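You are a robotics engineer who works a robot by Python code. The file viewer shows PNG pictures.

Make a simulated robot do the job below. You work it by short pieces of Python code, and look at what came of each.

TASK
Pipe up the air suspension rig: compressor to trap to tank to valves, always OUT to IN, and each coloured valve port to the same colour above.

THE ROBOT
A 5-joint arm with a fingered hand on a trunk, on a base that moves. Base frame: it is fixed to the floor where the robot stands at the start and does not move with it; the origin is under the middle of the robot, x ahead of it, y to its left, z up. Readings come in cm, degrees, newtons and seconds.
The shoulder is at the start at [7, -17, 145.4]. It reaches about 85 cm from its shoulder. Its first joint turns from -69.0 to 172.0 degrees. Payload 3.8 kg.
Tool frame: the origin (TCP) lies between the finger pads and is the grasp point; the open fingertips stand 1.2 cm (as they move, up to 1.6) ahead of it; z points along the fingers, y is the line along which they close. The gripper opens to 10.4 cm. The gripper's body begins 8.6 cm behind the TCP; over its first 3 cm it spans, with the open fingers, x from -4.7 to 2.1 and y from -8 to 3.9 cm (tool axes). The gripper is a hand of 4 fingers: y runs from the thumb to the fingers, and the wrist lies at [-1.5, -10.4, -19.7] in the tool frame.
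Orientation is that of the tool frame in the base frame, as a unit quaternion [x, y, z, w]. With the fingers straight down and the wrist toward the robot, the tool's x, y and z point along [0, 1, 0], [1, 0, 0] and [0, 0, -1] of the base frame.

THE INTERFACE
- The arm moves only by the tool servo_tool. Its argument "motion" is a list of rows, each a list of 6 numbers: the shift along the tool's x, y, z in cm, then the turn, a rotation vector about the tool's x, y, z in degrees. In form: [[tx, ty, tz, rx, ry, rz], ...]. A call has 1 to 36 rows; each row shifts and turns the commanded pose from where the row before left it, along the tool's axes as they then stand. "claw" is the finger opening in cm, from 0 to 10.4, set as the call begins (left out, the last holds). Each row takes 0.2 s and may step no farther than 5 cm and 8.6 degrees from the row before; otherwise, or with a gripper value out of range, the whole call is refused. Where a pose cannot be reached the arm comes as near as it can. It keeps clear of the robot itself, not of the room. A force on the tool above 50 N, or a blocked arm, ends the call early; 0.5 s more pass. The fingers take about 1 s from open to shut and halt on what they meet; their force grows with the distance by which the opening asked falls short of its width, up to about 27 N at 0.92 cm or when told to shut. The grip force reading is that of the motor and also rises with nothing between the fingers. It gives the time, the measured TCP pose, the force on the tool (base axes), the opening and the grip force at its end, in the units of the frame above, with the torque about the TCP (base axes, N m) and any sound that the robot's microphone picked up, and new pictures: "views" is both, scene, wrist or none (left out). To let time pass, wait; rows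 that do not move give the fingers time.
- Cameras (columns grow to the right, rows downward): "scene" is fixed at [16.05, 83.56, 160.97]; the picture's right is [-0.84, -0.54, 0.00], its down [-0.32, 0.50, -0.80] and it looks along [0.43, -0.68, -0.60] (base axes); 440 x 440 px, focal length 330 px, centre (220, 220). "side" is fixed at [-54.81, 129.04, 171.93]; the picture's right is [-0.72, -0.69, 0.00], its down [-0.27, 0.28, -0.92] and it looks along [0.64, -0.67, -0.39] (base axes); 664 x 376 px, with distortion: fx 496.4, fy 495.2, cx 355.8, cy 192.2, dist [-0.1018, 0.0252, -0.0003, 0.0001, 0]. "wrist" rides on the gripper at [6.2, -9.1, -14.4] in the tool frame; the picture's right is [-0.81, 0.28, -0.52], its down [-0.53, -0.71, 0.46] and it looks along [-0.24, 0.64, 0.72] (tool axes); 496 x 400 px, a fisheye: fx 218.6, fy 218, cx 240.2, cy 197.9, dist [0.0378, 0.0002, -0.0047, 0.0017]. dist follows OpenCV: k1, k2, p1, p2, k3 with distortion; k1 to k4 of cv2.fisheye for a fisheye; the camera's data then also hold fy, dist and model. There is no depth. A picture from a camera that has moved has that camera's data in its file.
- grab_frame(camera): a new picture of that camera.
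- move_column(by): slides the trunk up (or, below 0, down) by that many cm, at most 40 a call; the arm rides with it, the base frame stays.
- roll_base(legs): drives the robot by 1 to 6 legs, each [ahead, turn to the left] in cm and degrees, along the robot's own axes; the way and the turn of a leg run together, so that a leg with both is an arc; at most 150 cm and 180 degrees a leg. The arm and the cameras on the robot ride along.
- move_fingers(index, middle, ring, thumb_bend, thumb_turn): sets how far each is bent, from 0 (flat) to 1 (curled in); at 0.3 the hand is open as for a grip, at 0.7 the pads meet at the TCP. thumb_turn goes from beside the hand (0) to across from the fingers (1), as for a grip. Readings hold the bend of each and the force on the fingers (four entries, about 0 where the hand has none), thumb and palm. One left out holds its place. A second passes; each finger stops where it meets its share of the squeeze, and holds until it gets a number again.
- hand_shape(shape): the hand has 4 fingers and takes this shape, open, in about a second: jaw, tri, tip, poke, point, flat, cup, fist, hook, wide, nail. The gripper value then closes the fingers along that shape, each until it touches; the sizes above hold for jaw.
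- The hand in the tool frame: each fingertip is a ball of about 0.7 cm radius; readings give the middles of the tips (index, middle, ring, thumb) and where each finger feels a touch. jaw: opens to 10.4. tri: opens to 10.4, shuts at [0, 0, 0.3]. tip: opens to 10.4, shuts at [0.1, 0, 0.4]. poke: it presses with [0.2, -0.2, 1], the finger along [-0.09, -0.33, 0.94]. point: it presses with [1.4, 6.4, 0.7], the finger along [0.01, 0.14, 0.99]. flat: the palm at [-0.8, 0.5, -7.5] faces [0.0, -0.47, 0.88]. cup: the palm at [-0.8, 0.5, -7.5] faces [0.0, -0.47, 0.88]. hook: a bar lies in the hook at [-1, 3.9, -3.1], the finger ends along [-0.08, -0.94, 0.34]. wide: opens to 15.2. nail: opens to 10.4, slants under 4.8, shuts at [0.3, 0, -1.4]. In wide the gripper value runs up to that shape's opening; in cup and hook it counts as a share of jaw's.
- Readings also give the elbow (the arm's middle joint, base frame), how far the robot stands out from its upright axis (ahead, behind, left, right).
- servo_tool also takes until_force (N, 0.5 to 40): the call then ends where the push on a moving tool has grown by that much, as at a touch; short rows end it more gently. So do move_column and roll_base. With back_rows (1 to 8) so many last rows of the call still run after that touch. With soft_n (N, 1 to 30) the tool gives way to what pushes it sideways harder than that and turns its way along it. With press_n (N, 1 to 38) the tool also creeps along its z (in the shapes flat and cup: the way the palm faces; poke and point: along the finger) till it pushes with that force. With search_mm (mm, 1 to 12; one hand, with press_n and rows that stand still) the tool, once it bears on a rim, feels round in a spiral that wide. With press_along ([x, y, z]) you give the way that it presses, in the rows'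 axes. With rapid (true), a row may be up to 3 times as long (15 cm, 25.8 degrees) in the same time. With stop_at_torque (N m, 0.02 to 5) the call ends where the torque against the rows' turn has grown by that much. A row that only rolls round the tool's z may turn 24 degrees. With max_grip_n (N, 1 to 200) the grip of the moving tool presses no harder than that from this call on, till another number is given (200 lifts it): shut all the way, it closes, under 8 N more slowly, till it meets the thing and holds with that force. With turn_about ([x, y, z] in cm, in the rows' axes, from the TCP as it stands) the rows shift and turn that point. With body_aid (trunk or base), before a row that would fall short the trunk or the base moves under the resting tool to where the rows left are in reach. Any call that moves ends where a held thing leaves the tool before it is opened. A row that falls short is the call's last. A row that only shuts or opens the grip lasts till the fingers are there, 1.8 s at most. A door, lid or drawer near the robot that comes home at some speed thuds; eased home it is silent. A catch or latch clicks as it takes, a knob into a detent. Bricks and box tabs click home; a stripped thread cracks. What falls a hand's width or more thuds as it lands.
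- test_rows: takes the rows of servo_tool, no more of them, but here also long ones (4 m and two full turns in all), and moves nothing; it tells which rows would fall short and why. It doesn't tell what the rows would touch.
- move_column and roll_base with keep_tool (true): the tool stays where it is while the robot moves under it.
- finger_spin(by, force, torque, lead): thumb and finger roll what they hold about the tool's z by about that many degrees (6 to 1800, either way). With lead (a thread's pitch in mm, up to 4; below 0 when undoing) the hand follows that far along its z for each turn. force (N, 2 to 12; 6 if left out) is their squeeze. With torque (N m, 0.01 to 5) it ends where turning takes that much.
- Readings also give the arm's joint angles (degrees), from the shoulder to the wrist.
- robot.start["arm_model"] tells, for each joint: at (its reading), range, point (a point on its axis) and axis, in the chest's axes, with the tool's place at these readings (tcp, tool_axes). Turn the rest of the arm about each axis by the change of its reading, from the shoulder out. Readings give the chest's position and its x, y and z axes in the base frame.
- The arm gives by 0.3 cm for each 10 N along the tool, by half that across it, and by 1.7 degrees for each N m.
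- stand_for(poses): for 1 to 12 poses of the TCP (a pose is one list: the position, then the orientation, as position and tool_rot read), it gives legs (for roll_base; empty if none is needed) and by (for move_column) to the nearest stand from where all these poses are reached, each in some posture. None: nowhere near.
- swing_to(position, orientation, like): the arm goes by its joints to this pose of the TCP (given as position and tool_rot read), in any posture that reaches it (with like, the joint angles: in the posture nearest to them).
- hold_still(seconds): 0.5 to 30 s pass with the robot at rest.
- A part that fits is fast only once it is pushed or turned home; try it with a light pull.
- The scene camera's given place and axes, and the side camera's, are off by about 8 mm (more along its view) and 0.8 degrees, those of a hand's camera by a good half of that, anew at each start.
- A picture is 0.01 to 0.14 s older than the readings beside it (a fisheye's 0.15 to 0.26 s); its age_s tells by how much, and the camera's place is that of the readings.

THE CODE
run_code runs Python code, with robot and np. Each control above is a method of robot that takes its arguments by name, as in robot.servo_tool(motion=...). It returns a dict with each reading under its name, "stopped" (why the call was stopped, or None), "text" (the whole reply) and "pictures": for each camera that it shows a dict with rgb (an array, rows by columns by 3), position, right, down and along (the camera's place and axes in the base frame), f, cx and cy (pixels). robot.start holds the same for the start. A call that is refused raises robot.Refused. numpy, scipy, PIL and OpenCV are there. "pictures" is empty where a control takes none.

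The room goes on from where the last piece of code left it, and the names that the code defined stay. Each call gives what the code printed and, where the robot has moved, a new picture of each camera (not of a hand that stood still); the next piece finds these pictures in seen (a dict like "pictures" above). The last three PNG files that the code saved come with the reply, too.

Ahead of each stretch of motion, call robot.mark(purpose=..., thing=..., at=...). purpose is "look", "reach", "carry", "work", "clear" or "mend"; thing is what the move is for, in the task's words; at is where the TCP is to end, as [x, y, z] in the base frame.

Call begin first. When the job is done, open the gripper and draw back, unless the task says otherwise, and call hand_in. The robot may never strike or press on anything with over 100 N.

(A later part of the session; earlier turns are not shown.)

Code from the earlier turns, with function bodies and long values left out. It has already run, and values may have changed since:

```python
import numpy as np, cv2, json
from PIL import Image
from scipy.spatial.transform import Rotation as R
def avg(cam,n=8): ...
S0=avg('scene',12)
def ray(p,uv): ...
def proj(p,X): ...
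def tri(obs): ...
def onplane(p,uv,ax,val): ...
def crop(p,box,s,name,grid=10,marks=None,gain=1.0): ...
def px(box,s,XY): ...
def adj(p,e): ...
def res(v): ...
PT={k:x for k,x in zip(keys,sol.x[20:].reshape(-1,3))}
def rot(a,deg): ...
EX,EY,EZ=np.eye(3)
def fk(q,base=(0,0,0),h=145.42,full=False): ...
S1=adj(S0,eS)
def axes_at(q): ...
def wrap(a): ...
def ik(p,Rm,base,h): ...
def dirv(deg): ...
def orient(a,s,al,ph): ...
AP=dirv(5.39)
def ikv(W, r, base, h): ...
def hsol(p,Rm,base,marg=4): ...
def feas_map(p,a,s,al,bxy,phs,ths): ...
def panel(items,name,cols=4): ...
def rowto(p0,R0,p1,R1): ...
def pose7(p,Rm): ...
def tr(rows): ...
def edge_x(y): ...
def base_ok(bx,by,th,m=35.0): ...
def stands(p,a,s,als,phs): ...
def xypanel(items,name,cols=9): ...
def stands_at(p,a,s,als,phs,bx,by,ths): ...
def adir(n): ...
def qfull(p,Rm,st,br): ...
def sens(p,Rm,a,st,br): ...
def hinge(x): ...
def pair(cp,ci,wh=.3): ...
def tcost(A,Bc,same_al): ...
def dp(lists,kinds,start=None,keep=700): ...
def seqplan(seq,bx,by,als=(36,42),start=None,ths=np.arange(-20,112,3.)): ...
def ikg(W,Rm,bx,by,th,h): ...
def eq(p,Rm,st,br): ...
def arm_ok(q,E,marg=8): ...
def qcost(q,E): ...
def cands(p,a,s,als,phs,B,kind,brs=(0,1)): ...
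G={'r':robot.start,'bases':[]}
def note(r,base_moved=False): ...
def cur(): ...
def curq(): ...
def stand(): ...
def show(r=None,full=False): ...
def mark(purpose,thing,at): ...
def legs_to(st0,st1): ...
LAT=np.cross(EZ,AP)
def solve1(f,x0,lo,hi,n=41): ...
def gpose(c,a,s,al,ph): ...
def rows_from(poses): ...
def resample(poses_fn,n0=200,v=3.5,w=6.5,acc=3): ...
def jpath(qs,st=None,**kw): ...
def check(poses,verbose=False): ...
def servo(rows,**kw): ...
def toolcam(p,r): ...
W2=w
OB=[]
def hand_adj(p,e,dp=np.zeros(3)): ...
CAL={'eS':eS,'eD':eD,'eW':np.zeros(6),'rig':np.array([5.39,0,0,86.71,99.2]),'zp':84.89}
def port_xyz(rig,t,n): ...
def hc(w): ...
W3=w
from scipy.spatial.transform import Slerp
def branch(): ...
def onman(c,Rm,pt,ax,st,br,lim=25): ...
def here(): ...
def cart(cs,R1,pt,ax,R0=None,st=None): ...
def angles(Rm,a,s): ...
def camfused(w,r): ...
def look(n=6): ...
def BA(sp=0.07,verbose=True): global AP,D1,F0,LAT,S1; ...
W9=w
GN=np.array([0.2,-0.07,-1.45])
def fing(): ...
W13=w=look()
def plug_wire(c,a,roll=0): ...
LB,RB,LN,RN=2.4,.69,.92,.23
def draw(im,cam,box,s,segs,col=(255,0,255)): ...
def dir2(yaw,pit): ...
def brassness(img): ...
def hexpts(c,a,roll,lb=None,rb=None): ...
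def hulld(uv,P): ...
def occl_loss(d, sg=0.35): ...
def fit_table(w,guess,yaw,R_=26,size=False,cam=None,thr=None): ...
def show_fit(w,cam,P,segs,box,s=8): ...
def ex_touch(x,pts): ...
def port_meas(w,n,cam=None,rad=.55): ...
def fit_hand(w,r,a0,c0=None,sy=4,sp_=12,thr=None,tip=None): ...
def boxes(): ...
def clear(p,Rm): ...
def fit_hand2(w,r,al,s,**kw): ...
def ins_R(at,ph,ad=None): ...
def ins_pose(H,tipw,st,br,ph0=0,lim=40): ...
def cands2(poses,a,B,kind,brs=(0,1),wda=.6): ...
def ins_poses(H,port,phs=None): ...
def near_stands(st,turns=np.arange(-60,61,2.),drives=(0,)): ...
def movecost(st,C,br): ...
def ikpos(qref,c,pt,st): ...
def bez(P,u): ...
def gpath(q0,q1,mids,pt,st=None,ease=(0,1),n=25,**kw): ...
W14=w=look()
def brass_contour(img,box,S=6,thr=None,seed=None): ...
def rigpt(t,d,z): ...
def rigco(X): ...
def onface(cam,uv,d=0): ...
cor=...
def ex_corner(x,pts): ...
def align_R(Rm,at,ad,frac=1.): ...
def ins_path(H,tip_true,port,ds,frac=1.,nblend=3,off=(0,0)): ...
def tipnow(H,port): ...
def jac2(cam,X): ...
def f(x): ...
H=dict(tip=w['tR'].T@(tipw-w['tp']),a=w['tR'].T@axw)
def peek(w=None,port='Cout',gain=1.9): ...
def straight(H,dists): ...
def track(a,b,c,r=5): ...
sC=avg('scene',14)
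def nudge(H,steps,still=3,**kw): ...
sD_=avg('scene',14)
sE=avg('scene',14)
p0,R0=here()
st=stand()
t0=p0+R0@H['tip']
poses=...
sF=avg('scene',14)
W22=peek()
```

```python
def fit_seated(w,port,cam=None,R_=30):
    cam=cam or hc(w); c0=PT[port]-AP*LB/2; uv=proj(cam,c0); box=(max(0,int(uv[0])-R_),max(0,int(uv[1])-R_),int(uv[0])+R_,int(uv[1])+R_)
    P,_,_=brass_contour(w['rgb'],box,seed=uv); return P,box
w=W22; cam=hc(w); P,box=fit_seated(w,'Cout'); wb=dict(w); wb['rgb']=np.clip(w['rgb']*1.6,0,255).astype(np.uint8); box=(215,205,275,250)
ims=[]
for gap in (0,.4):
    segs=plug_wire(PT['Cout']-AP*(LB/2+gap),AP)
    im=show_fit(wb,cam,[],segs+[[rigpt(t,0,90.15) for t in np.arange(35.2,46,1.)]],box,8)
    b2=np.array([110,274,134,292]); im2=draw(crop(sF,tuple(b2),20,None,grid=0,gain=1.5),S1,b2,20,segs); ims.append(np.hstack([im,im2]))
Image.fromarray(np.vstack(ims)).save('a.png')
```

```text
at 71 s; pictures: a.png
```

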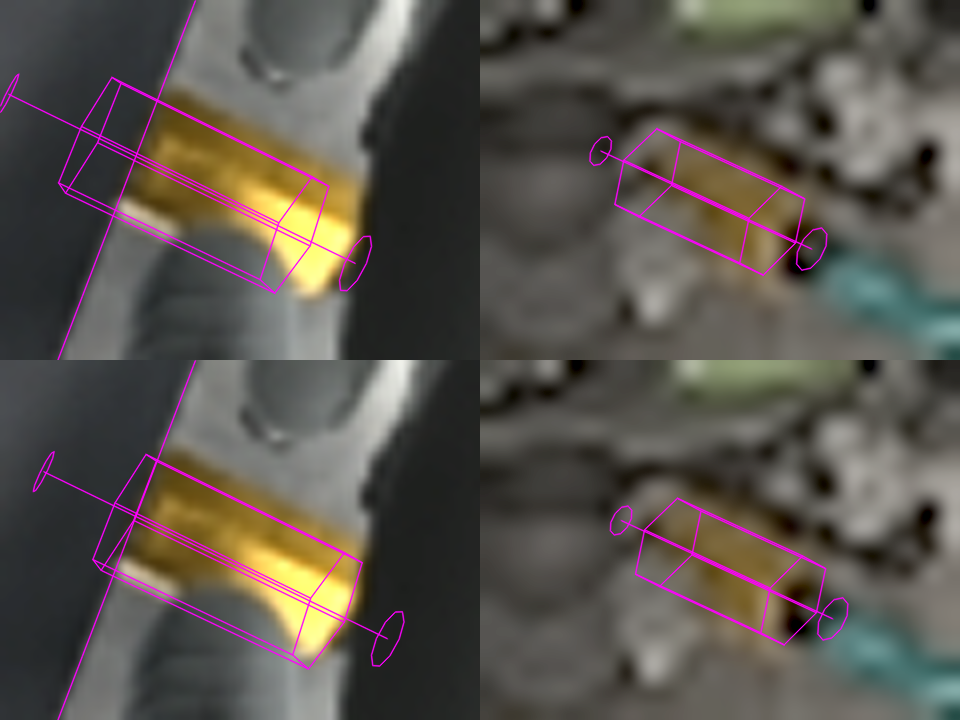

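```python
print('axis in tool',w['tR'].T@(PT['Cout']-1.6*AP-w['tp']),w['tR'].T@AP)
nudge(H,[(0,-.2,0),(0,-.35,0)],still=0)
servo([[0]*6]*4,claw=0,max_grip_n=200); show(); fing()
sG=avg('scene',14)
mark('work','hose end into the compressor OUT',cur()[0]+.6*AP)
nudge(H,[(0,.1*i,0) for i in range(1,13)],until_force=16); show(); fing(); print(tipnow(H,'Cout'))
sH=avg('scene',14); print('collar shift px',track(sF,sG,(126,287),2),track(sG,sH,(126,287),2))
W23=peek()
```

```text
axis in tool [ 0.22 -0.31 -0.9 ] [ 0.99 -0.02  0.12]
t 73.6 stop None p [77.1  42.98 86.7 ] F [-1.1, -0.2, 0.5] T [0.0, -0.04, 0.06] w 0.61 gf 26.7 q [ 32.2  34.5  45.1 -96.8 128.2] st [  6.99  29.04  63.18 134.97] fkerr [-0.16 -0.03 -0.  ] [ 0.01  0.07 -0.01]
   > mean force: [-0.2, -0.38, 0.62]
   > touch: [[-0.13, 0.4, -0.76], -, -, [-0.11, -0.92, -0.58]]
   > joints allow a turn about the tool's z of: [0.0, -10.0]
ff [22.3, 0.0, 0.0, 0.0, 22.6, 0.0] tips [[0.3, 1.03, -1.32], [-0.91, -0.35, -5.6], [-2.53, -0.6, -6.37], [0.38, -1.38, -1.41]] bend [0.74, 0.99, 1.0, 0.5, 1.0]
t 77.0 stop None p [78.   43.13 86.8 ] F [-9.4, 0.5, 4.5] T [0.0, -0.07, -0.06] w 0.34 gf 27.6 q [ 34.9  34.8  40.3 -93.9 126.8] st [  6.99  29.04  63.18 134.96] fkerr [-0.16 -0.01  0.18] [ 0.15 -0.17  0.06]
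   > mean force: [-8.87, -1.46, 4.91]
   > touch: [[-0.03, 0.56, -0.74], -, -, [-0.16, -0.68, -0.93]]
   > joints allow a turn about the tool's z of: [10.0, -40.0]
ff [25.8, 0.1, 0.0, 0.0, 28.4, 0.0] tips [[0.38, 0.98, -1.19], [-0.9, -0.33, -5.96], [-2.61, -0.42, -6.61], [0.01, -1.13, -1.57]] bend [0.74, 1.0, 1.0, 1.0, 1.0]
[0.07 0.23 0.21]
collar shift px [-0.03  0.67] [ 0.17 -0.48]
at 77 s; pictures: scene, wrist, side, a.png
```

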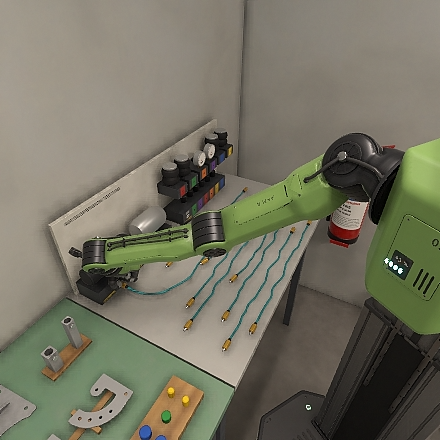

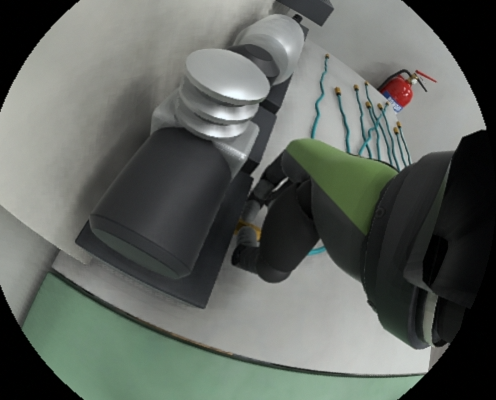

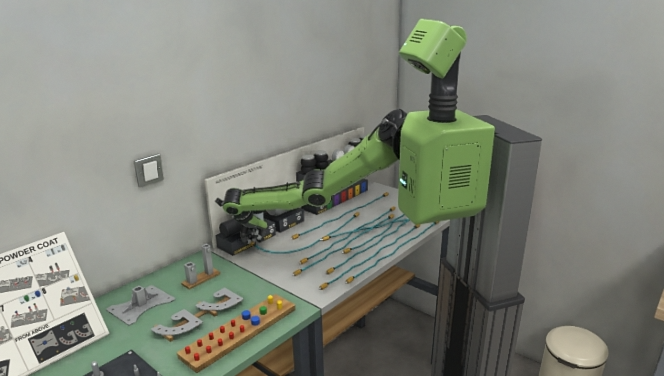

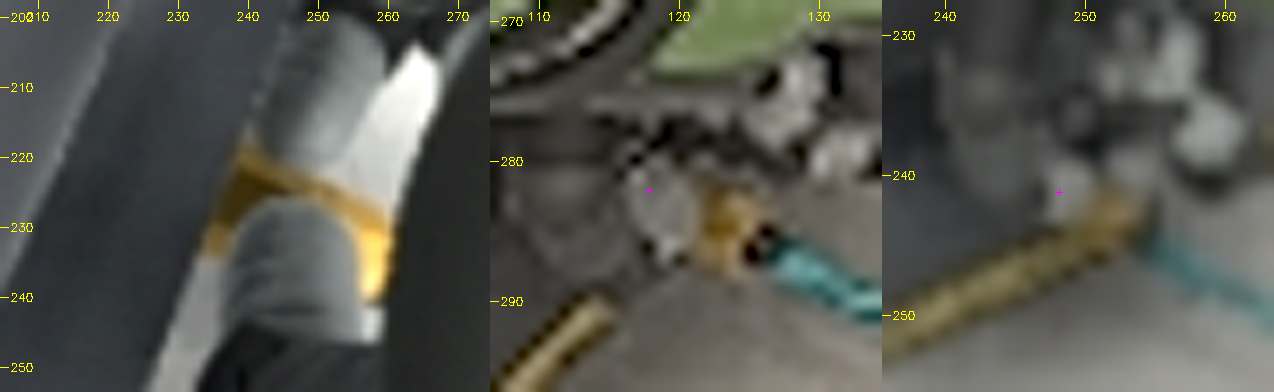

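```python
def mf(): 
    f=np.array(G['r'].get('mean force',G['r']['force'])); return np.array([f@LAT,f@AP,f[2]])
nudge(H,[(0,0,.12),(0,0,.25)]); show(); fing(); print(tipnow(H,'Cout'),mf())
sI=avg('scene',14); print('collar shift px',track(sH,sI,(126,286),2))
W24=peek()
```

```text
t 78.1 stop None p [77.99 43.1  86.85] F [-10.6, -0.2, 0.7] T [0.01, -0.05, -0.04] w 0.36 gf 26.6 q [ 34.8  34.9  40.6 -94.2 126.7] st [  6.98  29.04  63.18 135.06] fkerr [-0.19  0.04  0.01] [ 0.17 -0.08  0.03]
   > mean force: [-10.04, -0.37, 0.16]
   > touch: [[0.11, 0.68, -0.69], -, -, [-0.21, -0.67, -0.86]]
   > joints allow a turn about the tool's z of: [10.0, -40.0]
ff [22.5, 0.0, 0.0, 0.0, 24.8, 0.0] tips [[0.38, 0.98, -1.19], [-0.9, -0.33, -5.96], [-2.61, -0.42, -6.61], [0.1, -1.18, -1.54]] bend [0.74, 1.0, 1.0, 0.5, 1.0]
[0.02 0.23 0.34] [  0.53 -10.03   0.16]
collar shift px [-0.09 -0.22]
at 78 s; pictures: scene, wrist, side, a.png
```

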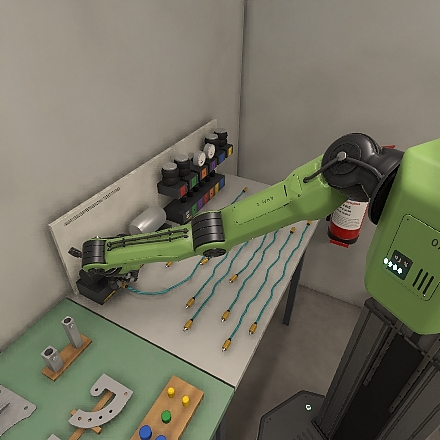

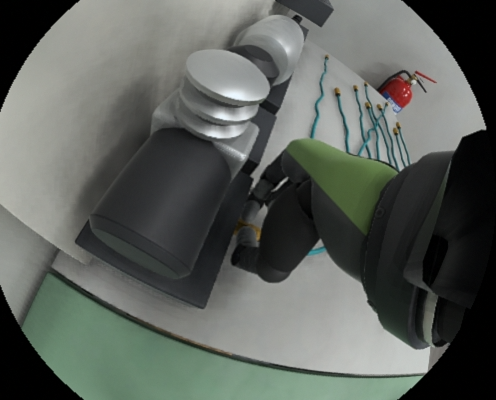

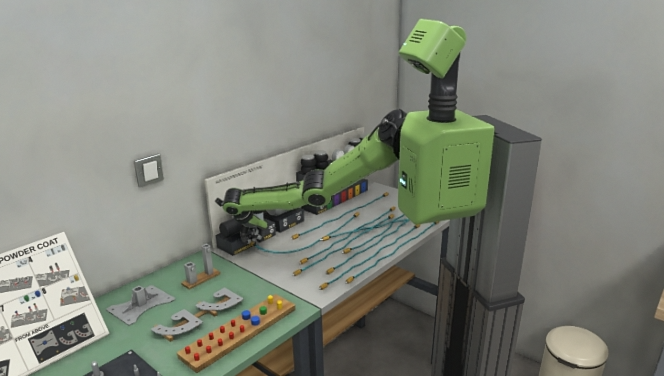

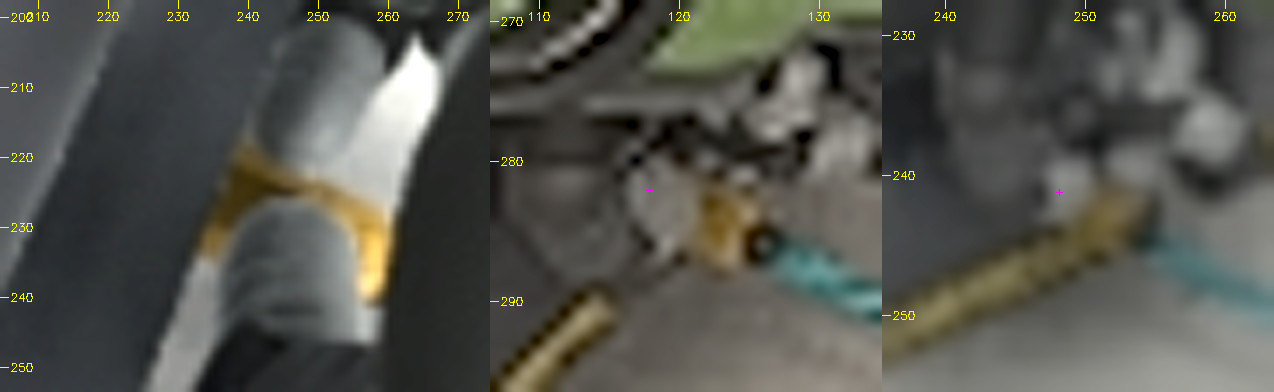

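```python
nudge(H,[(0,.1*i,.012*i) for i in range(1,10)],until_force=10); show(); fing(); print(tipnow(H,'Cout'),mf())
sJ=avg('scene',14); print('collar shift px',track(sI,sJ,(126,286),2))
W25=peek()
```

```text
t 81.1 stop None p [78.65 43.08 87.  ] F [-7.2, -1.6, 5.1] T [0.0, -0.09, -0.04] w 0.48 gf 27.0 q [ 36.6  35.1  37.8 -92.7 126.2] st [  6.98  29.04  63.18 135.06] fkerr [-0.06 -0.14  0.02] [ 0.04 -0.09  0.02]
   > mean force: [-6.75, -2.27, 5.1]
   > touch: [[-0.07, 0.6, -0.66], -, -, [-0.08, -0.79, -0.79]]
   > joints allow a turn about the tool's z of: [0.0, -40.0]
   > a touch in row 11; it went on from row 12
   > heard: snap
ff [26.3, 0.0, 0.0, 0.1, 25.6, 0.1] tips [[0.35, 0.96, -1.23], [-0.9, -0.33, -5.96], [-2.61, -0.42, -6.61], [0.24, -1.17, -1.46]] bend [0.74, 1.0, 1.0, 0.5, 1.0]
[0.01 0.83 0.48] [-1.66 -6.93  5.1 ]
collar shift px [-1.43 -0.44]
at 81 s; pictures: scene, wrist, side, a.png
```

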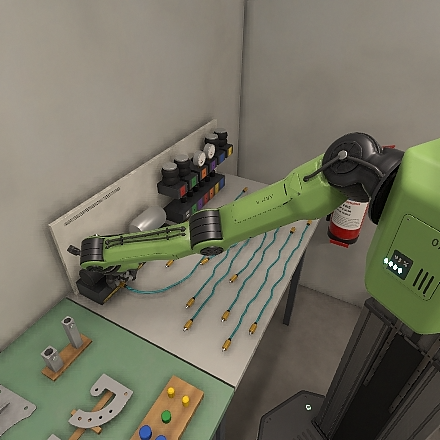

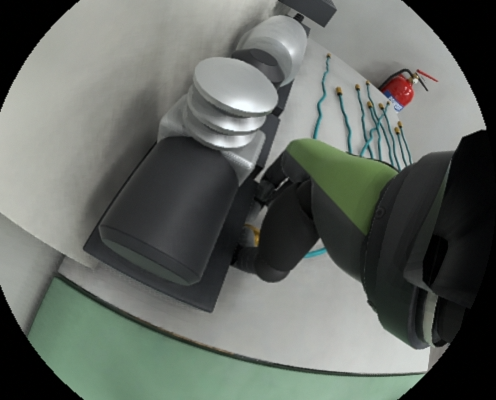

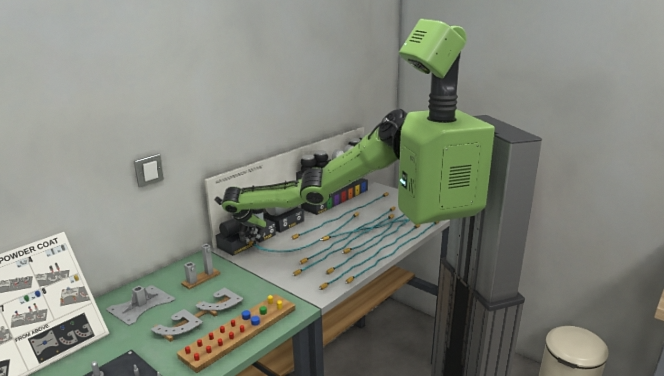

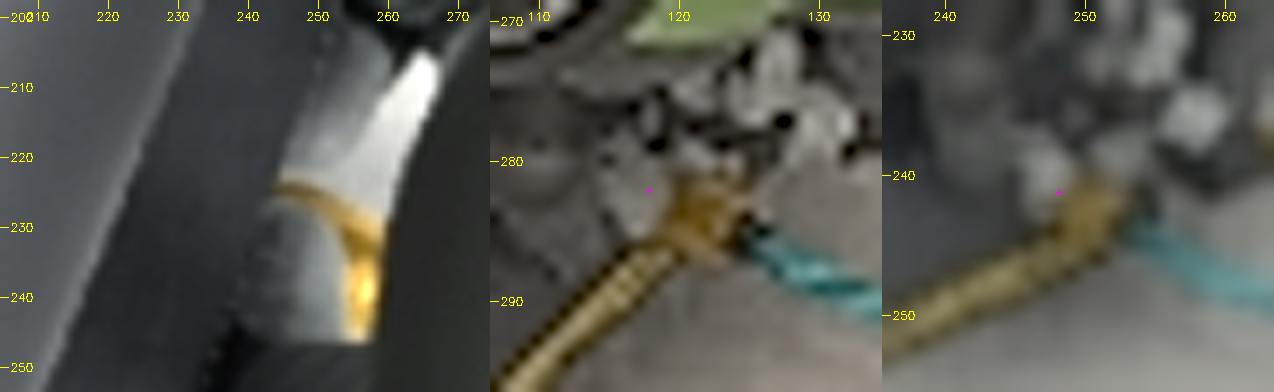

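```python
mark('work','light pull on the compressor OUT plug',cur()[0]-.9*AP)
nudge(H,[(-.03,-.3,.05),(-.05,-.55,.08),(-.05,-.75,.08),(-.05,-.95,.08)]); show(); fing(); print(tipnow(H,'Cout'),mf())
sK=avg('scene',14); print('collar shift px',track(sJ,sK,(125,286),2))
W26=peek()
```

```text
t 82.6 stop None p [78.35 43.04 86.98] F [7.9, 1.4, 1.2] T [-0.01, 0.04, 0.0] w 0.41 gf 27.5 q [ 34.6  35.   41.5 -95.  126.8] st [  6.98  29.04  63.18 134.97] fkerr [ 0.19 -0.04 -0.08] [-0.02  0.13 -0.12]
   > mean force: [8.46, 1.57, 1.01]
   > touch: [[-0.06, 0.41, -0.86], -, -, [0.1, -0.95, -0.7]]
   > joints allow a turn about the tool's z of: [10.0, -50.0]
ff [22.6, 0.1, 0.1, 0.0, 24.0, 0.1] tips [[0.38, 0.76, -1.34], [-0.9, -0.33, -5.96], [-2.61, -0.42, -6.61], [0.38, -1.3, -1.4]] bend [0.75, 1.0, 1.0, 0.5, 1.0]
[-0.02  0.4   0.51] [0.81 8.57 1.01]
collar shift px [0.34 0.77]
at 83 s; pictures: scene, wrist, side, a.png
```

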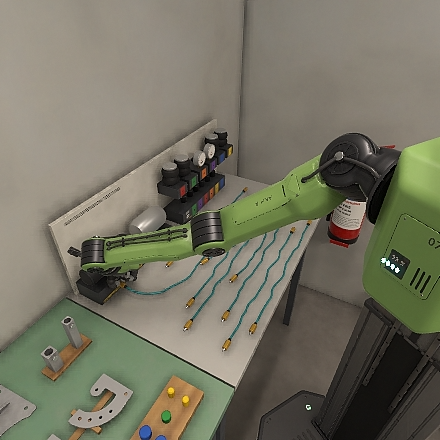

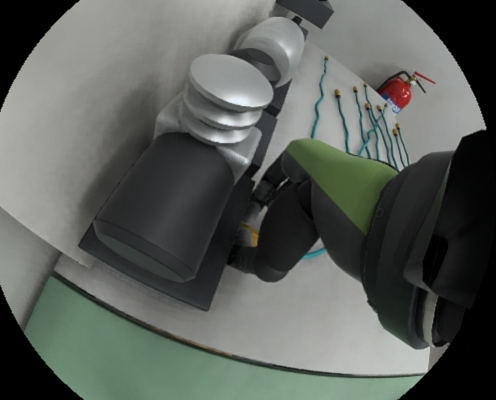

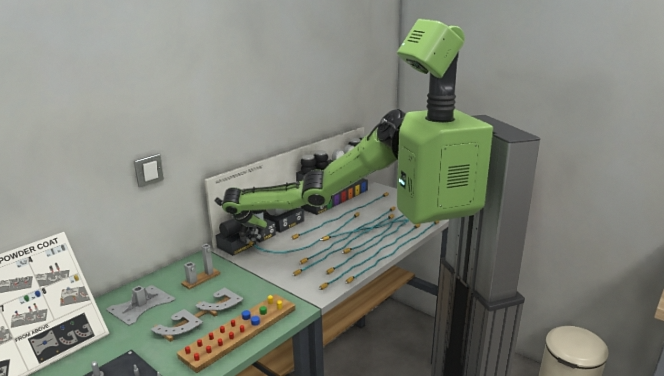

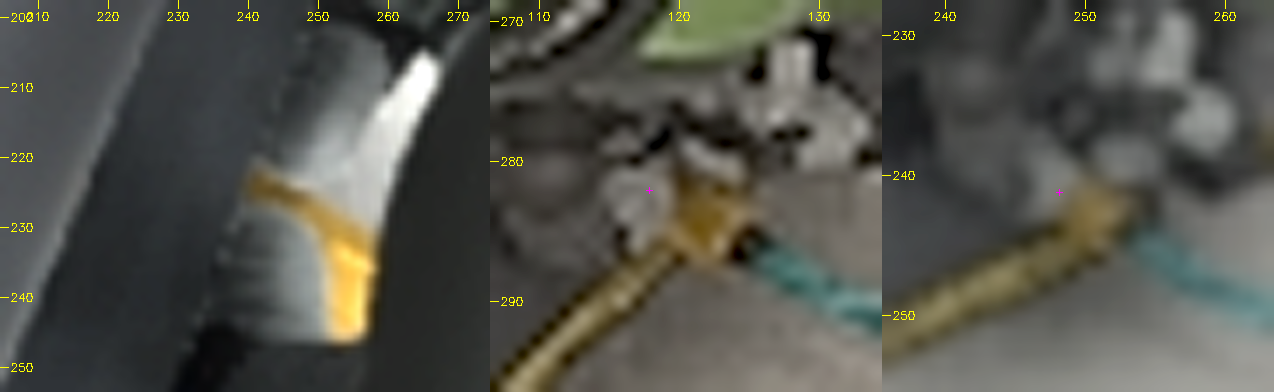

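```python
ZP=85.71
def table_pts(cam,img,guess,yaw,R_=9):
    return fit_table(img,guess,yaw,R_=R_,cam=cam)
EST={}
for k in [a+b for a in '123456789' for b in 'LR']:
    y0=np.degrees(np.arctan2(*adir(k)[1::-1])); F=table_pts(S1,S0,PT[k],y0); EST[k]=(PT[k].copy(),y0); print(k,PT[k],F['c']-PT[k],round(y0,1),round(F['yaw'],1))
GB=0.45  # pinch this far behind the body's middle
ZG=85.86 # height of the pinch point when the nails stand on the table
def pick_pose(c,yaw,s,al,ph,dz=0):
    a=dirv(yaw); Rm=orient(a,s,al,ph); g=np.r_[c[:2],ZG+dz]-GB*a; return g-Rm@GN,Rm
def pick_poses(c,yaw,s,als,phs=(-1.5,0,1.5,3,4.5)):
    return [(*pick_pose(c,yaw,s,al,s*ph),al,s*ph,((ph-1.5)/3)**2) for al in als for ph in phs]
def nomH(s,al):
    a=np.array([s*np.cos(np.radians(al)),0,np.sin(np.radians(al))]); return dict(a=a,tip=np.array([.25,-.45,-1.25])+a*(LB/2+LN+GB),al=al)
st=stand(); B=near_stands(st,turns=np.arange(-30,31,2.))
Cp=cands2(pick_poses(PT['1L'],EST['1L'][1],1,[30,33,36]),dirv(EST['1L'][1]),B,'pick'); tc=Cp[:,7]+movecost(st,Cp,0); k=np.argsort(tc)[:5]; print(np.c_[tc[k],Cp[k]])
for al in (30,15,5):
    C=cands2(ins_poses(nomH(1,al),'Kin'),AP,B,'ins',wda=1.2); tc=C[:,7]+movecost(st,C,0); k=np.argsort(tc)[:3]; print(np.c_[tc[k],C[k]])
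```

```text
1L [73.4  27.03 85.7 ] [-0.09  0.27  0.01] 92.3 97.7
1R [ 75.53 -26.47  85.72] [ 0.03 -1.05 -0.01] -87.7 -86.0
2L [67.47 37.5  85.71] [ 0.03 -0.42  0.  ] 94.9 96.7
2R [ 72.04 -15.85  85.71] [-0.12  0.42  0.  ] -85.1 -85.0
3L [57.98 36.21 85.71] [-0.07  0.27 -0.  ] 96.1 89.9
3R [ 63.69 -16.92  85.7 ] [-0.07  0.49  0.01] -83.9 -87.8
4L [53.95 42.5  85.7 ] [-0.14 -0.38  0.01] 95.7 90.9
4R [ 59.25 -10.76  85.73] [ 0.04 -1.07 -0.02] -84.3 -87.4
5L [64.34 20.13 85.72] [ 0.02 -0.36 -0.01] 71.5 82.4
5R [ 47.31 -30.66  85.68] [-0.07  0.78  0.03] -108.5 -102.5
6L [52.5  21.19 85.7 ] [-0.02  0.42  0.01] 96.0 83.0
6R [ 58.08 -31.59  85.69] [-0.05  0.57  0.02] -84.0 -94.6
7L [47.09 34.41 85.7 ] [-0.11 -0.45  0.01] 96.6 89.5
7R [ 53.2  -18.75  85.71] [ 0.06 -1.2  -0.  ] -83.4 -85.1
8L [42.03 41.86 85.7 ] [-0.03  0.24  0.01] 95.1 88.9
8R [ 46.77 -11.58  85.71] [-0.22 -0.83  0.  ] -84.9 -98.5
9L [38.75 33.83 85.71] [-0.12 -0.43 -0.  ] 94.9 86.8
9R [ 43.37 -19.56  85.68] [-0.17 -0.88  0.03] -85.1 -99.7
[[  0.98   6.98  29.04  63.18 139.55  30.     1.5    0.     0.2  -34.72  55.13  64.92   2.43 117.35   0.62]
 [  1.05   6.98  29.04  63.18 140.17  33.     1.5    0.     0.22 -32.24  53.    60.64   7.39 116.42   0.5 ]
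 [  1.12   6.98  29.04  63.18 140.64  36.     1.5    0.     0.25 -29.88  51.2   56.35  12.38 115.86   0.39]
 [  1.18   6.98  29.04  63.18 138.28  30.     3.     0.     0.5  -37.97  58.28  67.95   1.44 121.87   0.75]
 [  1.24   6.98  29.04  63.18 138.98  33.     3.     0.     0.5  -35.24  55.76  63.78   6.16 120.52   0.62]]
[[  1.29   6.98  29.04  55.18 134.97  30.     4.     0.     0.33   2.75  42.4   73.72 -85.37 145.67  -0.49]
 [  1.47   6.98  29.04  63.18 142.08  30.     2.     0.     0.47  -0.98  41.94  56.91 -72.37 153.19  -0.51]
 [  1.48   6.98  29.04  63.18 140.44  30.     0.     0.     0.62  -2.11  43.1   60.79 -76.68 152.82  -0.53]]
[[  1.97   6.98  29.04  43.18 135.07  15.    12.     0.     0.55  23.94  31.35  61.41 -88.12 120.78  -0.78]
 [  2.01   6.98  29.04  45.18 135.32  15.    10.     0.     0.54  22.29  32.93  61.46 -88.5  122.17  -0.82]
 [  2.05   6.98  29.04  41.18 134.94  15.    14.     0.     0.61  25.58  29.67  60.98 -87.49 119.42  -0.73]]
[[  3.27   6.98  29.04  51.18 134.42   5.     2.     0.     1.91  25.04  37.47  53.15 -95.67 116.21  -1.48]
 [  3.27   6.98  29.04  53.18 135.01   5.     0.     0.     2.22  23.59  38.63  51.76 -95.07 117.55  -1.57]
 [  3.3    6.98  29.04  47.18 133.16   5.     6.     0.     1.51  28.1   34.93  55.38 -96.79 113.5   -1.31]]
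at 83 s; pictures: none, as the robot has not moved
```

```python
def release(claw=2.8,back=1.2,up=.5):
    p0,R0=here(); st=stand(); br=branch(); c0=p0+R0@GN
    poses=[(p0,R0)]+[onman(c0-AP*b*back+EZ*u*up,R0,GN,AP,st,br)[:2] for b,u in ((0,0),(.35,.2),(1,1))]
    return servo(rows_from(poses),claw=claw)
def column(h):
    by=float(h-stand()[3])
    if abs(by)>.25: note(robot.move_column(by=by))
def solve_pick(c,yaw,s,al,st,br,dz=0,ph0=None):
    """roll that makes the pick pose reachable"""
    f=lambda ph: eq(*pick_pose(c,yaw,s,al,ph,dz),st,br)[0]; ph=solve1(f,s*1.5 if ph0 is None else ph0,-25,25)
    return (None,None,None) if ph is None else (*pick_pose(c,yaw,s,al,ph,dz),ph)
def runpath(poses,**kw):
    rows=rows_from(poses); t=tr(rows[:36]); cs=np.array([clear(*x) for x in poses]).min(0)
    print('rows',len(rows),'clear',cs,t[:200])
    if not t.startswith('every'): raise RuntimeError('not in reach')
    while rows:
        n=36 if len(rows)<=36 else (len(rows)+1)//2
        r=servo(rows[:n],**kw); rows=rows[n:]
        if r['stopped']: print('STOPPED',r['stopped']); break
    return r
mark('clear','compressor OUT plug',cur()[0]+[-1.2,0,5.5])
release(); column(140.1); show()
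c,yaw=PT['1L'],95.
st=stand(); p1,R1,ph=solve_pick(c,yaw,1,33,st,0,dz=1.6); q1=eq(p1,R1,st,0)[1]; print(ph,q1)
poses=gpath(curq(),q1,lambda c0,c1:[c0-3*AP+[0,0,1],c1+[-1,0,6]],GN); check(poses,True);
```

```text
t 87.2 stop None p [76.88 42.87 92.35] F [-0.4, -0.2, -0.1] T [0.04, 0.0, -0.02] w 2.8 gf 0.1 q [ 31.4  34.6  47.7 -99.6 128. ] st [  6.98  29.04  63.18 139.98] fkerr [ 0.13 -0.06 -0.01] [-0.04 -0.02  0.05]
2.4992362238239765 [-36.01  56.81  63.49   8.65 119.61]
[[76.75 42.93 92.36  3.12  8.07]
 [75.89 42.38 92.59  4.07  8.31]
 [75.4  41.54 92.65  4.66  8.34]
 [75.   40.53 92.66  4.92  8.27]
 [74.96 39.93 92.61  4.82  8.17]
 [74.89 39.58 92.6   4.7   8.12]
 [74.78 39.22 92.59  4.59  8.06]
 [74.71 38.75 92.54  4.42  7.94]
 [74.61 38.2  92.48  4.26  7.79]
 [74.47 37.57 92.4   4.13  7.62]
 [74.32 36.84 92.28  4.    7.42]
 [74.16 36.03 92.13  3.89  7.2 ]
 [74.   35.16 91.94  3.8   6.97]
 [73.84 34.24 91.71  3.73  6.73]
 [73.68 33.3  91.43  3.67  6.49]
 [73.53 32.34 91.12  3.63  6.26]
 [73.38 31.44 90.77  3.5   6.05]
 [73.22 30.58 90.36  3.17  5.82]
 [73.07 29.29 89.61  2.76  5.21]
 [73.12 27.68 88.    2.39  3.6 ]
 [73.3  27.23 86.77  1.8   2.34]
 [73.41 27.2  86.15  1.68  1.7 ]]
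rows 21 min rig/table clearance [1.68 1.7 ] | every row is in reach
at 87 s; pictures: scene, wrist, side
```

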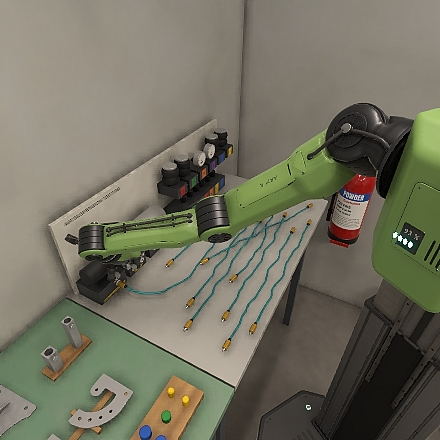

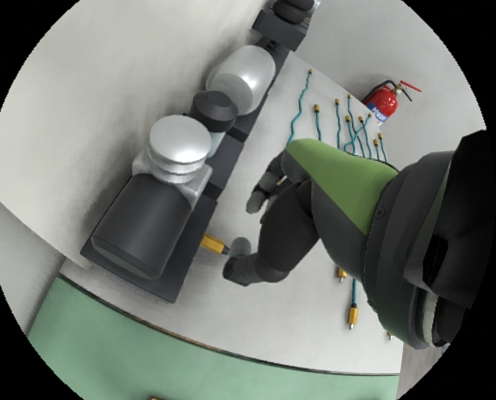

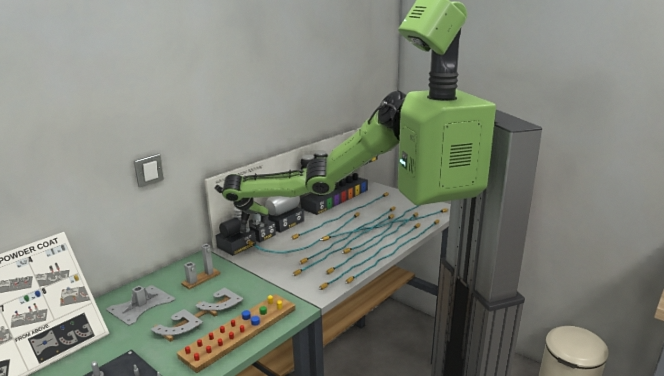

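```python
mark('reach','hose end for the tank IN',p1)
runpath(poses); show()
def meas_pick(c,yaw,name='a.png'):
    w=look(); F=fit_table(w,c,yaw); im=show_fit(w,F['cam'],F['P'],plug_wire(F['c'],dirv(F['yaw'])),(200,190,290,265),7); Image.fromarray(im).save(name)
    print('plug',F['c'],'moved',F['c']-c,'yaw',round(F['yaw'],1),'inl',round(F['inl'],2)); return w,F
w,F=meas_pick(c,yaw)
for n in ('Cout','Tin','Tout','Kin','Kout'): print(n,proj(hc(w),PT[n]),port_meas(w,n)[1:3])
```

```text
rows 21 clear [1.68 1.7 ] every row is in reach
t 91.9 stop None p [73.53 27.08 86.08] F [-1.1, -0.4, 0.3] T [0.02, -0.02, 0.04] w 2.8 gf 0.0 q [-35.9  56.7  63.4   8.7 119.4] st [  6.98  29.04  63.18 139.98] fkerr [ 0.13 -0.13 -0.02] [-0.06 -0.08 -0.05]
   > joints allow a turn about the tool's z of: [0.0, -10.0]
plug [73.36 27.04 85.71] moved [-0.04  0.01  0.01] yaw 91.4 inl 0.53
Cout [136.17 146.49] (0.27015596628189087, (np.float64(-0.47500000000000364), np.float64(0.27500000000000435)))
Tin [182.81 152.53] (0.9536181688308716, (np.float64(0.3499999999999934), np.float64(-0.0749999999999944)))
Tout [217.38 157.67] (0.9573540687561035, (np.float64(0.24999999999999378), np.float64(-0.14999999999999414)))
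Kin [281.17 168.6 ] (0.427679181098938, (np.float64(-0.27500000000000435), np.float64(0.10000000000000497)))
Kout [350.73 182.72] (0.1986476331949234, (np.float64(0.24999999999999378), np.float64(0.30000000000000426)))
at 92 s; pictures: scene, wrist, side, a.png
```

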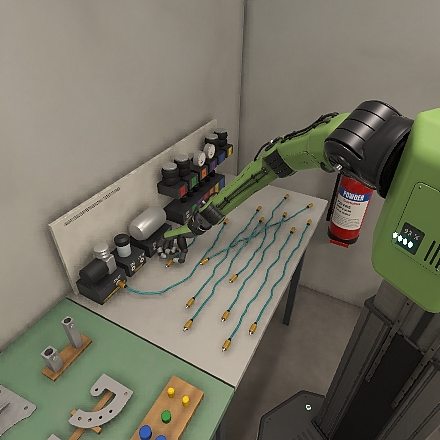

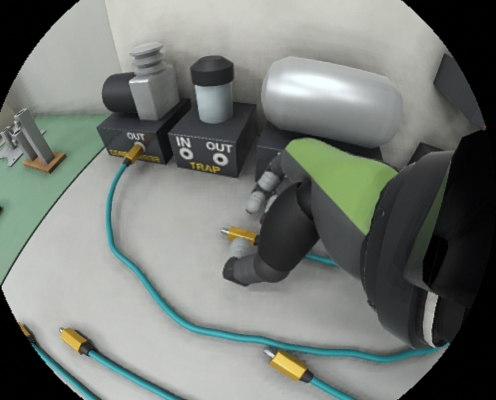

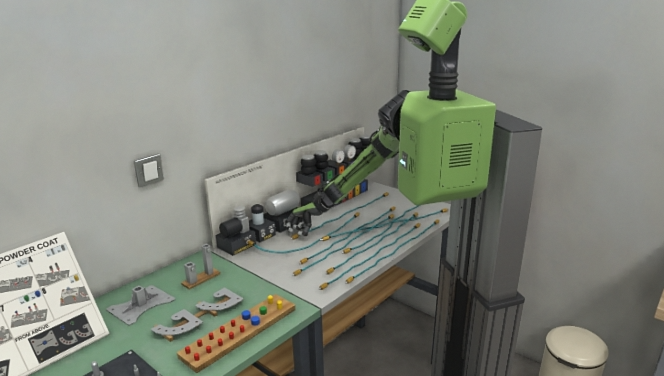

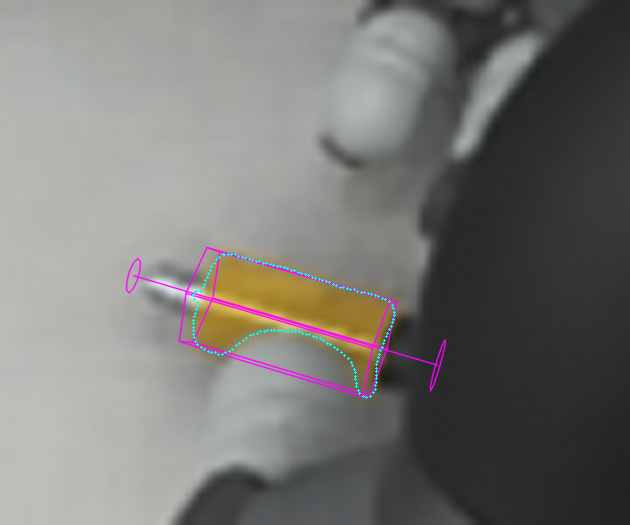

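```python
def add_ports(w,ns,thr=.85,sg=.25):
    for n in ns:
        uv0=proj(hc(w),PT[n])
        if not(8<uv0[0]<488 and 8<uv0[1]<392): continue
        uv,sc_,d,vis=port_meas(w,n)
        if sc_>thr: OB.append((w,'W',n,uv,sg)); print('+',n,round(sc_,2),np.round(d,2),end='; ')
add_ports(w,['Tin','Tout']); OB.append((w,'W','1L',proj(F['cam'],F['c']-.07*dirv(F['yaw'])),.6))
for k in ('3L','5L'):
    F2=fit_table(w,PT[k],EST[k][1]); print(k,F2['c']-PT[k],F2['yaw'],F2['inl']); OB.append((w,'W',k,proj(F2['cam'],F2['c']),.6))
s=BA(); print(w['dv'],w['parts'])
for o_ in OB[-5:]: print(o_[2],proj(hand_adj(o_[0],CAL['eW'],o_[0]['dv']),PT[o_[2]])-o_[3])
crop(w,(90,100,290,200),6,'a.png',marks=proj(hc(w),np.array([PT[n] for n in ('Cout','Tin','Tout','Kin')]+[PT[k] for k in cor])))
```

```text
+ Tin 0.95 [ 0.35 -0.07]; + Tout 0.96 [ 0.25 -0.15]; 3L [ 0.44 -0.26 -0.  ] 94.5305116336604 0.7642857142857142
5L [ 0.14  0.03 -0.01] 72.35215089141113 0.7052023121387283
rms 0.57 eW [-0.    0.44 -1.04 -0.02 -0.04  0.1 ] sd [0.08 0.06 0.09 0.12 0.11 0.06] 
rig [ 5.06 -1.02 -1.04 87.54 99.91 85.7 ] sd [0.08 0.08 0.08 0.08 0.09 0.07] 
t [  2.11  -5.3  -12.72 -20.07 -27.45 -34.88  -0.17  -4.69  -9.3  -13.84 -18.45 -23.02 -27.66  38.39  31.47  27.27  20.46  13.18] dv rms [0.09 0.05 0.1 ]
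[-0.19  0.07  0.25] [[ 0.03 -0.04 -0.03]
 [-0.1   0.09 -0.  ]
 [ 0.07 -0.05  0.03]]
Tin [-0.29  0.15]
Tout [ 0.02 -0.29]
1L [ 0.09 -0.07]
3L [-0.37  1.49]
5L [ 0.23 -0.17]
at 92 s; pictures: a.png
```

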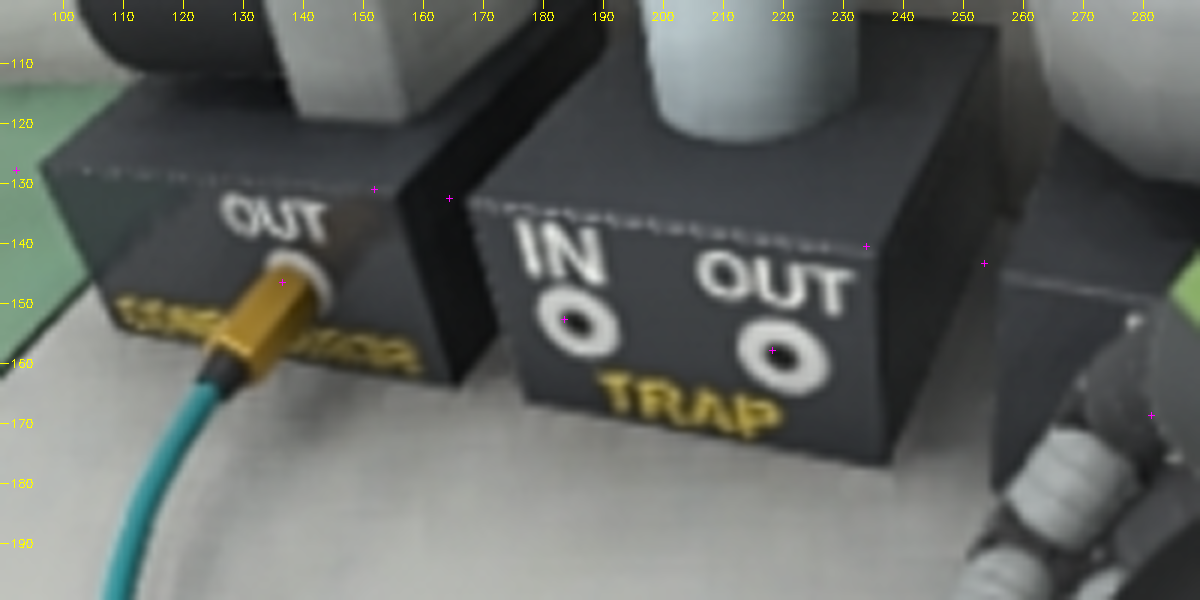

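```python
wa=w; note(robot.hold_still(seconds=.5)); w=look(); print(track(wa,w,(218,158),6),track(wa,w,(236,234),5),w['tp']-wa['tp'])
for n in ('Tin','Tout'): print(n,port_meas(w,n)[1:3])
```

```text
[-1.39 -0.93] [ 0.81 -0.26] [ 0.   -0.    0.03]
Tin (0.945462703704834, (np.float64(0.04999999999999449), np.float64(5.329070518200751e-15)))
Tout (0.9531176090240479, (np.float64(0.024999999999994582), np.float64(-0.024999999999994582)))
at 92 s; pictures: scene, wrist, side
```

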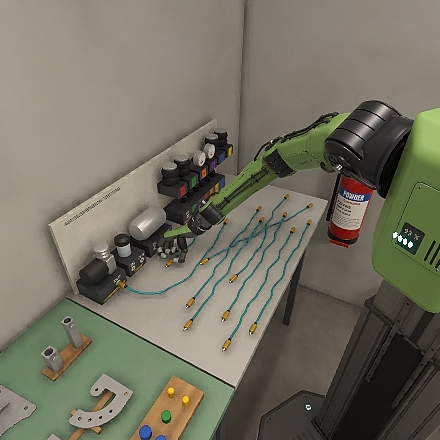

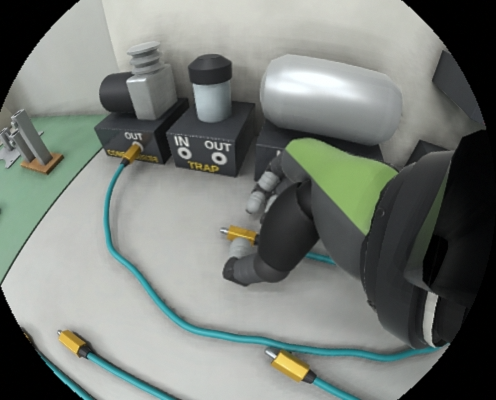

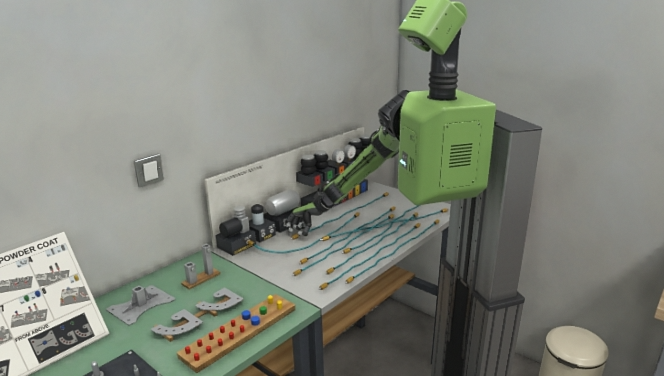

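```python
OB=[o for o in OB if not any(o[0] is v for v in (wa,W2,W13,W9))]
add_ports(w,['Tin','Tout']); F=fit_table(w,c,yaw); OB.append((w,'W','1L',proj(F['cam'],F['c']-.05*dirv(F['yaw'])),.6))
for k in ('3L','5L'):
    F2=fit_table(w,PT[k],EST[k][1]); OB.append((w,'W',k,proj(F2['cam'],F2['c']),.6)); EST[k]=(F2['c'],F2['yaw'])
s=BA(); print(w['dv'],W3['dv'],W14['dv'])
LB=2.36
F=fit_table(w,c,yaw); print(F['c'],F['yaw'])
def grasp(w,F,s,al,grip=5,yaw=None,press=2.0):
    p0,R0=here(); st=stand(); br=branch(); c0=p0+R0@GN; off=c0-(w['tp']+w['tR']@GN); off[2]=0
    yaw=F['yaw'] if yaw is None else yaw; a=dirv(yaw); lat=np.cross(EZ,a)
    p1,R1,ph=solve_pick(F['c']+off,yaw,s,al,st,br,dz=.08)
    if ph is None or not -1.5<s*ph<4.5:
        p1,R1=pick_pose(F['c']+off,yaw,s,al,s*np.clip(s*(ph or 0),-1,4),dz=.08); p1,R1,d=onman(p1+R1@GN,R1,GN,lat,st,br)
    tg=p1+R1@GN; print('grasp angles',np.round(angles(R1,a,s),1),'shift',tg-c0)
    cs=[c0+(tg-c0)*np.array([min(1,u*2.2),min(1,u*2.2),u]) for u in(.25,.6,.88,1)]
    sl=Slerp([0,1],R.from_matrix([R0,R1])); poses=[(p0,R0)]+[onman(c_,sl(u).as_matrix(),GN,a,st,br)[:2] for c_,u in zip(cs,(.5,.9,1,1))]
    servo(rows_from(poses)); dn=[float(x) for x in R1.T@(-EZ)]
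    servo([[0]*6]*2,press_n=press,press_along=dn); show(); 
    servo([[0]*6]*3,claw=0,max_grip_n=grip,press_n=press,press_along=dn); show(); fing()
    return a
mark('reach','hose end for the tank IN',pick_pose(F['c'],F['yaw'],1,33,1.5)[0])
a=grasp(w,F,1,33,yaw=F['yaw']+1.5)
def hand_look(al,s,name='a.png',gain=1.,box=(200,192,285,258),sc=8):
    w=look(8); H=fit_hand2(w,G['r'],al,s); wb=dict(w); wb['rgb']=np.clip(w['rgb']*gain,0,255).astype(np.uint8)
    Image.fromarray(show_fit(wb,H['cam'],H['P'],H['segs'],box,sc)).save(name)
    print('in hand: al %.1f yaw %.1f'%(H['al'],H['yaw']),'c',H['c'],'tip',H['tip'],'cost %.0f'%H['cost']); return w,H
w,H=hand_look(33,1)
```

```text
+ Tin 0.95 [0.05 0.  ]; + Tout 0.95 [ 0.02 -0.02]; rms 0.42 eW [-0.    0.44 -1.06 -0.01 -0.01  0.12] sd [0.08 0.06 0.09 0.12 0.11 0.06] 
rig [ 5.07 -1.02 -1.04 87.58 99.94 85.69] sd [0.08 0.08 0.08 0.08 0.09 0.07] 
t [  2.09  -5.32 -12.73 -20.08 -27.46 -34.89  -0.18  -4.71  -9.32 -13.86 -18.46 -23.04 -27.67  38.37  31.49  27.29  20.46  13.16] dv rms [0.03 0.05 0.05]
[-0.04  0.04  0.07] [ 0.03  0.   -0.1 ] [ 0.05  0.07 -0.05]
[73.42 26.98 85.71] 92.55571167088799
grasp angles [33.  1. -0.] shift [-0.09  0.04 -1.51]
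t 94.4 stop None p [73.5  27.15 84.59] F [1.0, -0.4, 0.4] T [-0.02, 0.03, -0.01] w 2.8 gf 0.1 q [-32.5  53.3  60.5   8.7 115.6] st [  6.98  29.03  63.18 139.98] fkerr [ 0.15 -0.11  0.02] [-0.02 -0.12 -0.02]
   > mean force: [0.54, -0.25, 0.55]
   > joints allow a turn about the tool's z of: [0.0, -10.0]
t 96.3 stop None p [73.5  27.12 84.6 ] F [-1.8, -0.1, 2.7] T [-0.01, -0.02, -0.01] w 0.73 gf 5.1 q [-32.4  53.3  60.3   8.9 115.5] st [  6.98  29.03  63.18 140.03] fkerr [ 0.09 -0.12 -0.04] [-0.05 -0.02 -0.09]
   > mean force: [-0.2, -0.3, 1.74]
   > touch: [[0.23, 0.54, -1.14], -, -, [0.32, -0.99, -1.03]]
   > joints allow a turn about the tool's z of: [0.0, -10.0]
ff [6.2, 0.1, 0.1, 0.0, 6.2, 0.0] tips [[0.35, 1.03, -1.28], [-0.74, -0.27, -5.55], [-2.45, -0.56, -6.36], [0.32, -1.38, -1.48]] bend [0.74, 0.98, 1.0, 0.5, 1.0]
in hand: al 29.1 yaw -2.9 c [ 0.56 -0.22 -1.02] tip [ 2.39 -0.32 -0.  ] cost 13
at 96 s; pictures: scene, wrist, side, a.png
```

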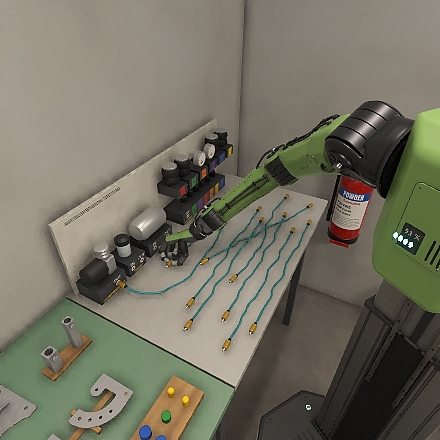

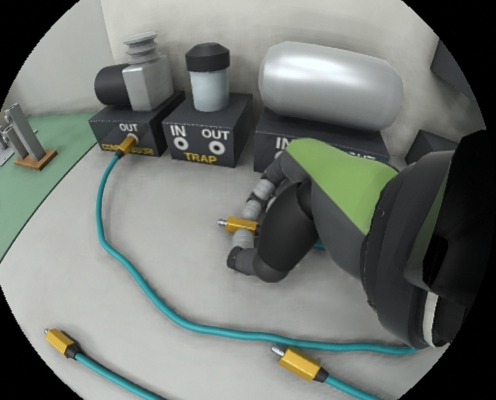

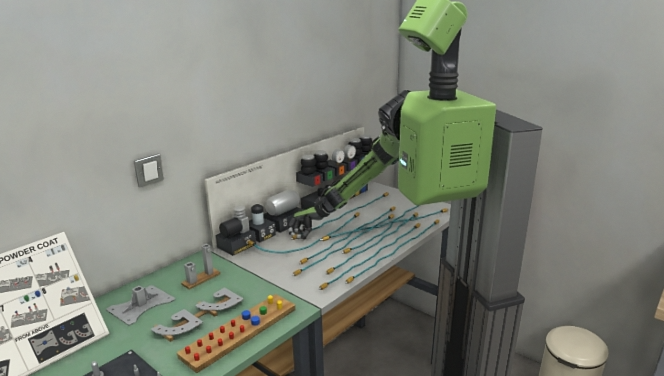

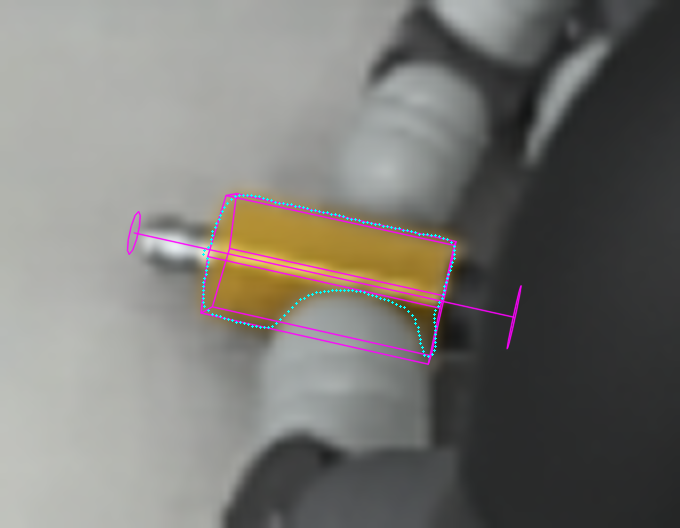

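```python
WA,HA=w,H; FA=fit_table(w,F['c'],F['yaw']); print('on table, tool frame:',w['tR'].T@(FA['c']-w['tp']),w['tR'].T@dirv(FA['yaw']))
def lift(a,zs=(.3,.9,1.8,2.8,3.5),still=2,**kw):
    p0,R0=here(); c0=p0+R0@GN; poses=cart([c0+[0,0,z] for z in zs],R0,GN,a)
    return servo(rows_from(poses)+[[0]*6]*still,**kw)
mark('carry','hose end for the tank IN',cur()[0]+[0,0,3.5])
lift(a); show(); fing()
w,H=hand_look(25,1); sc=avg('scene',8); u=proj(S1,w['tp']+w['tR']@GN).astype(int); b2=np.array([u[0]-15,u[1]-12,u[0]+15,u[1]+12])
Image.fromarray(draw(crop(sc,tuple(b2),20,None,grid=0,gain=1.3),S1,b2,20,H['segs'])).save('b.png')
```

```text
on table, tool frame: [ 0.52 -0.18 -0.96] [ 0.84 -0.03  0.54]
t 97.9 stop None p [73.27 26.92 87.91] F [0.3, -0.3, -0.5] T [-0.03, -0.01, 0.0] w 0.71 gf 2.8 q [-41.5  62.1  68.    7.3 128.2] st [  6.98  29.03  63.18 139.99] fkerr [ 0.05 -0.22 -0.14] [-0.04 -0.1  -0.04]
   > mean force: [0.12, -0.59, 0.0]
   > touch: [[0.3, 0.56, -0.94], -, -, [0.34, -0.95, -0.96]]
   > joints allow a turn about the tool's z of: [0.0, 0.0]
ff [3.2, 0.0, 0.1, 0.0, 3.1, 0.1] tips [[0.33, 1.02, -1.38], [-0.84, -0.33, -5.37], [-2.46, -0.61, -6.17], [0.32, -1.38, -1.48]] bend [0.74, 0.97, 0.99, 0.5, 1.0]
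in hand: al 19.3 yaw -0.7 c [ 0.5  -0.27 -1.04] tip [ 2.48 -0.29 -0.35] cost 12
at 98 s; pictures: scene, wrist, side, a.png, b.png
```

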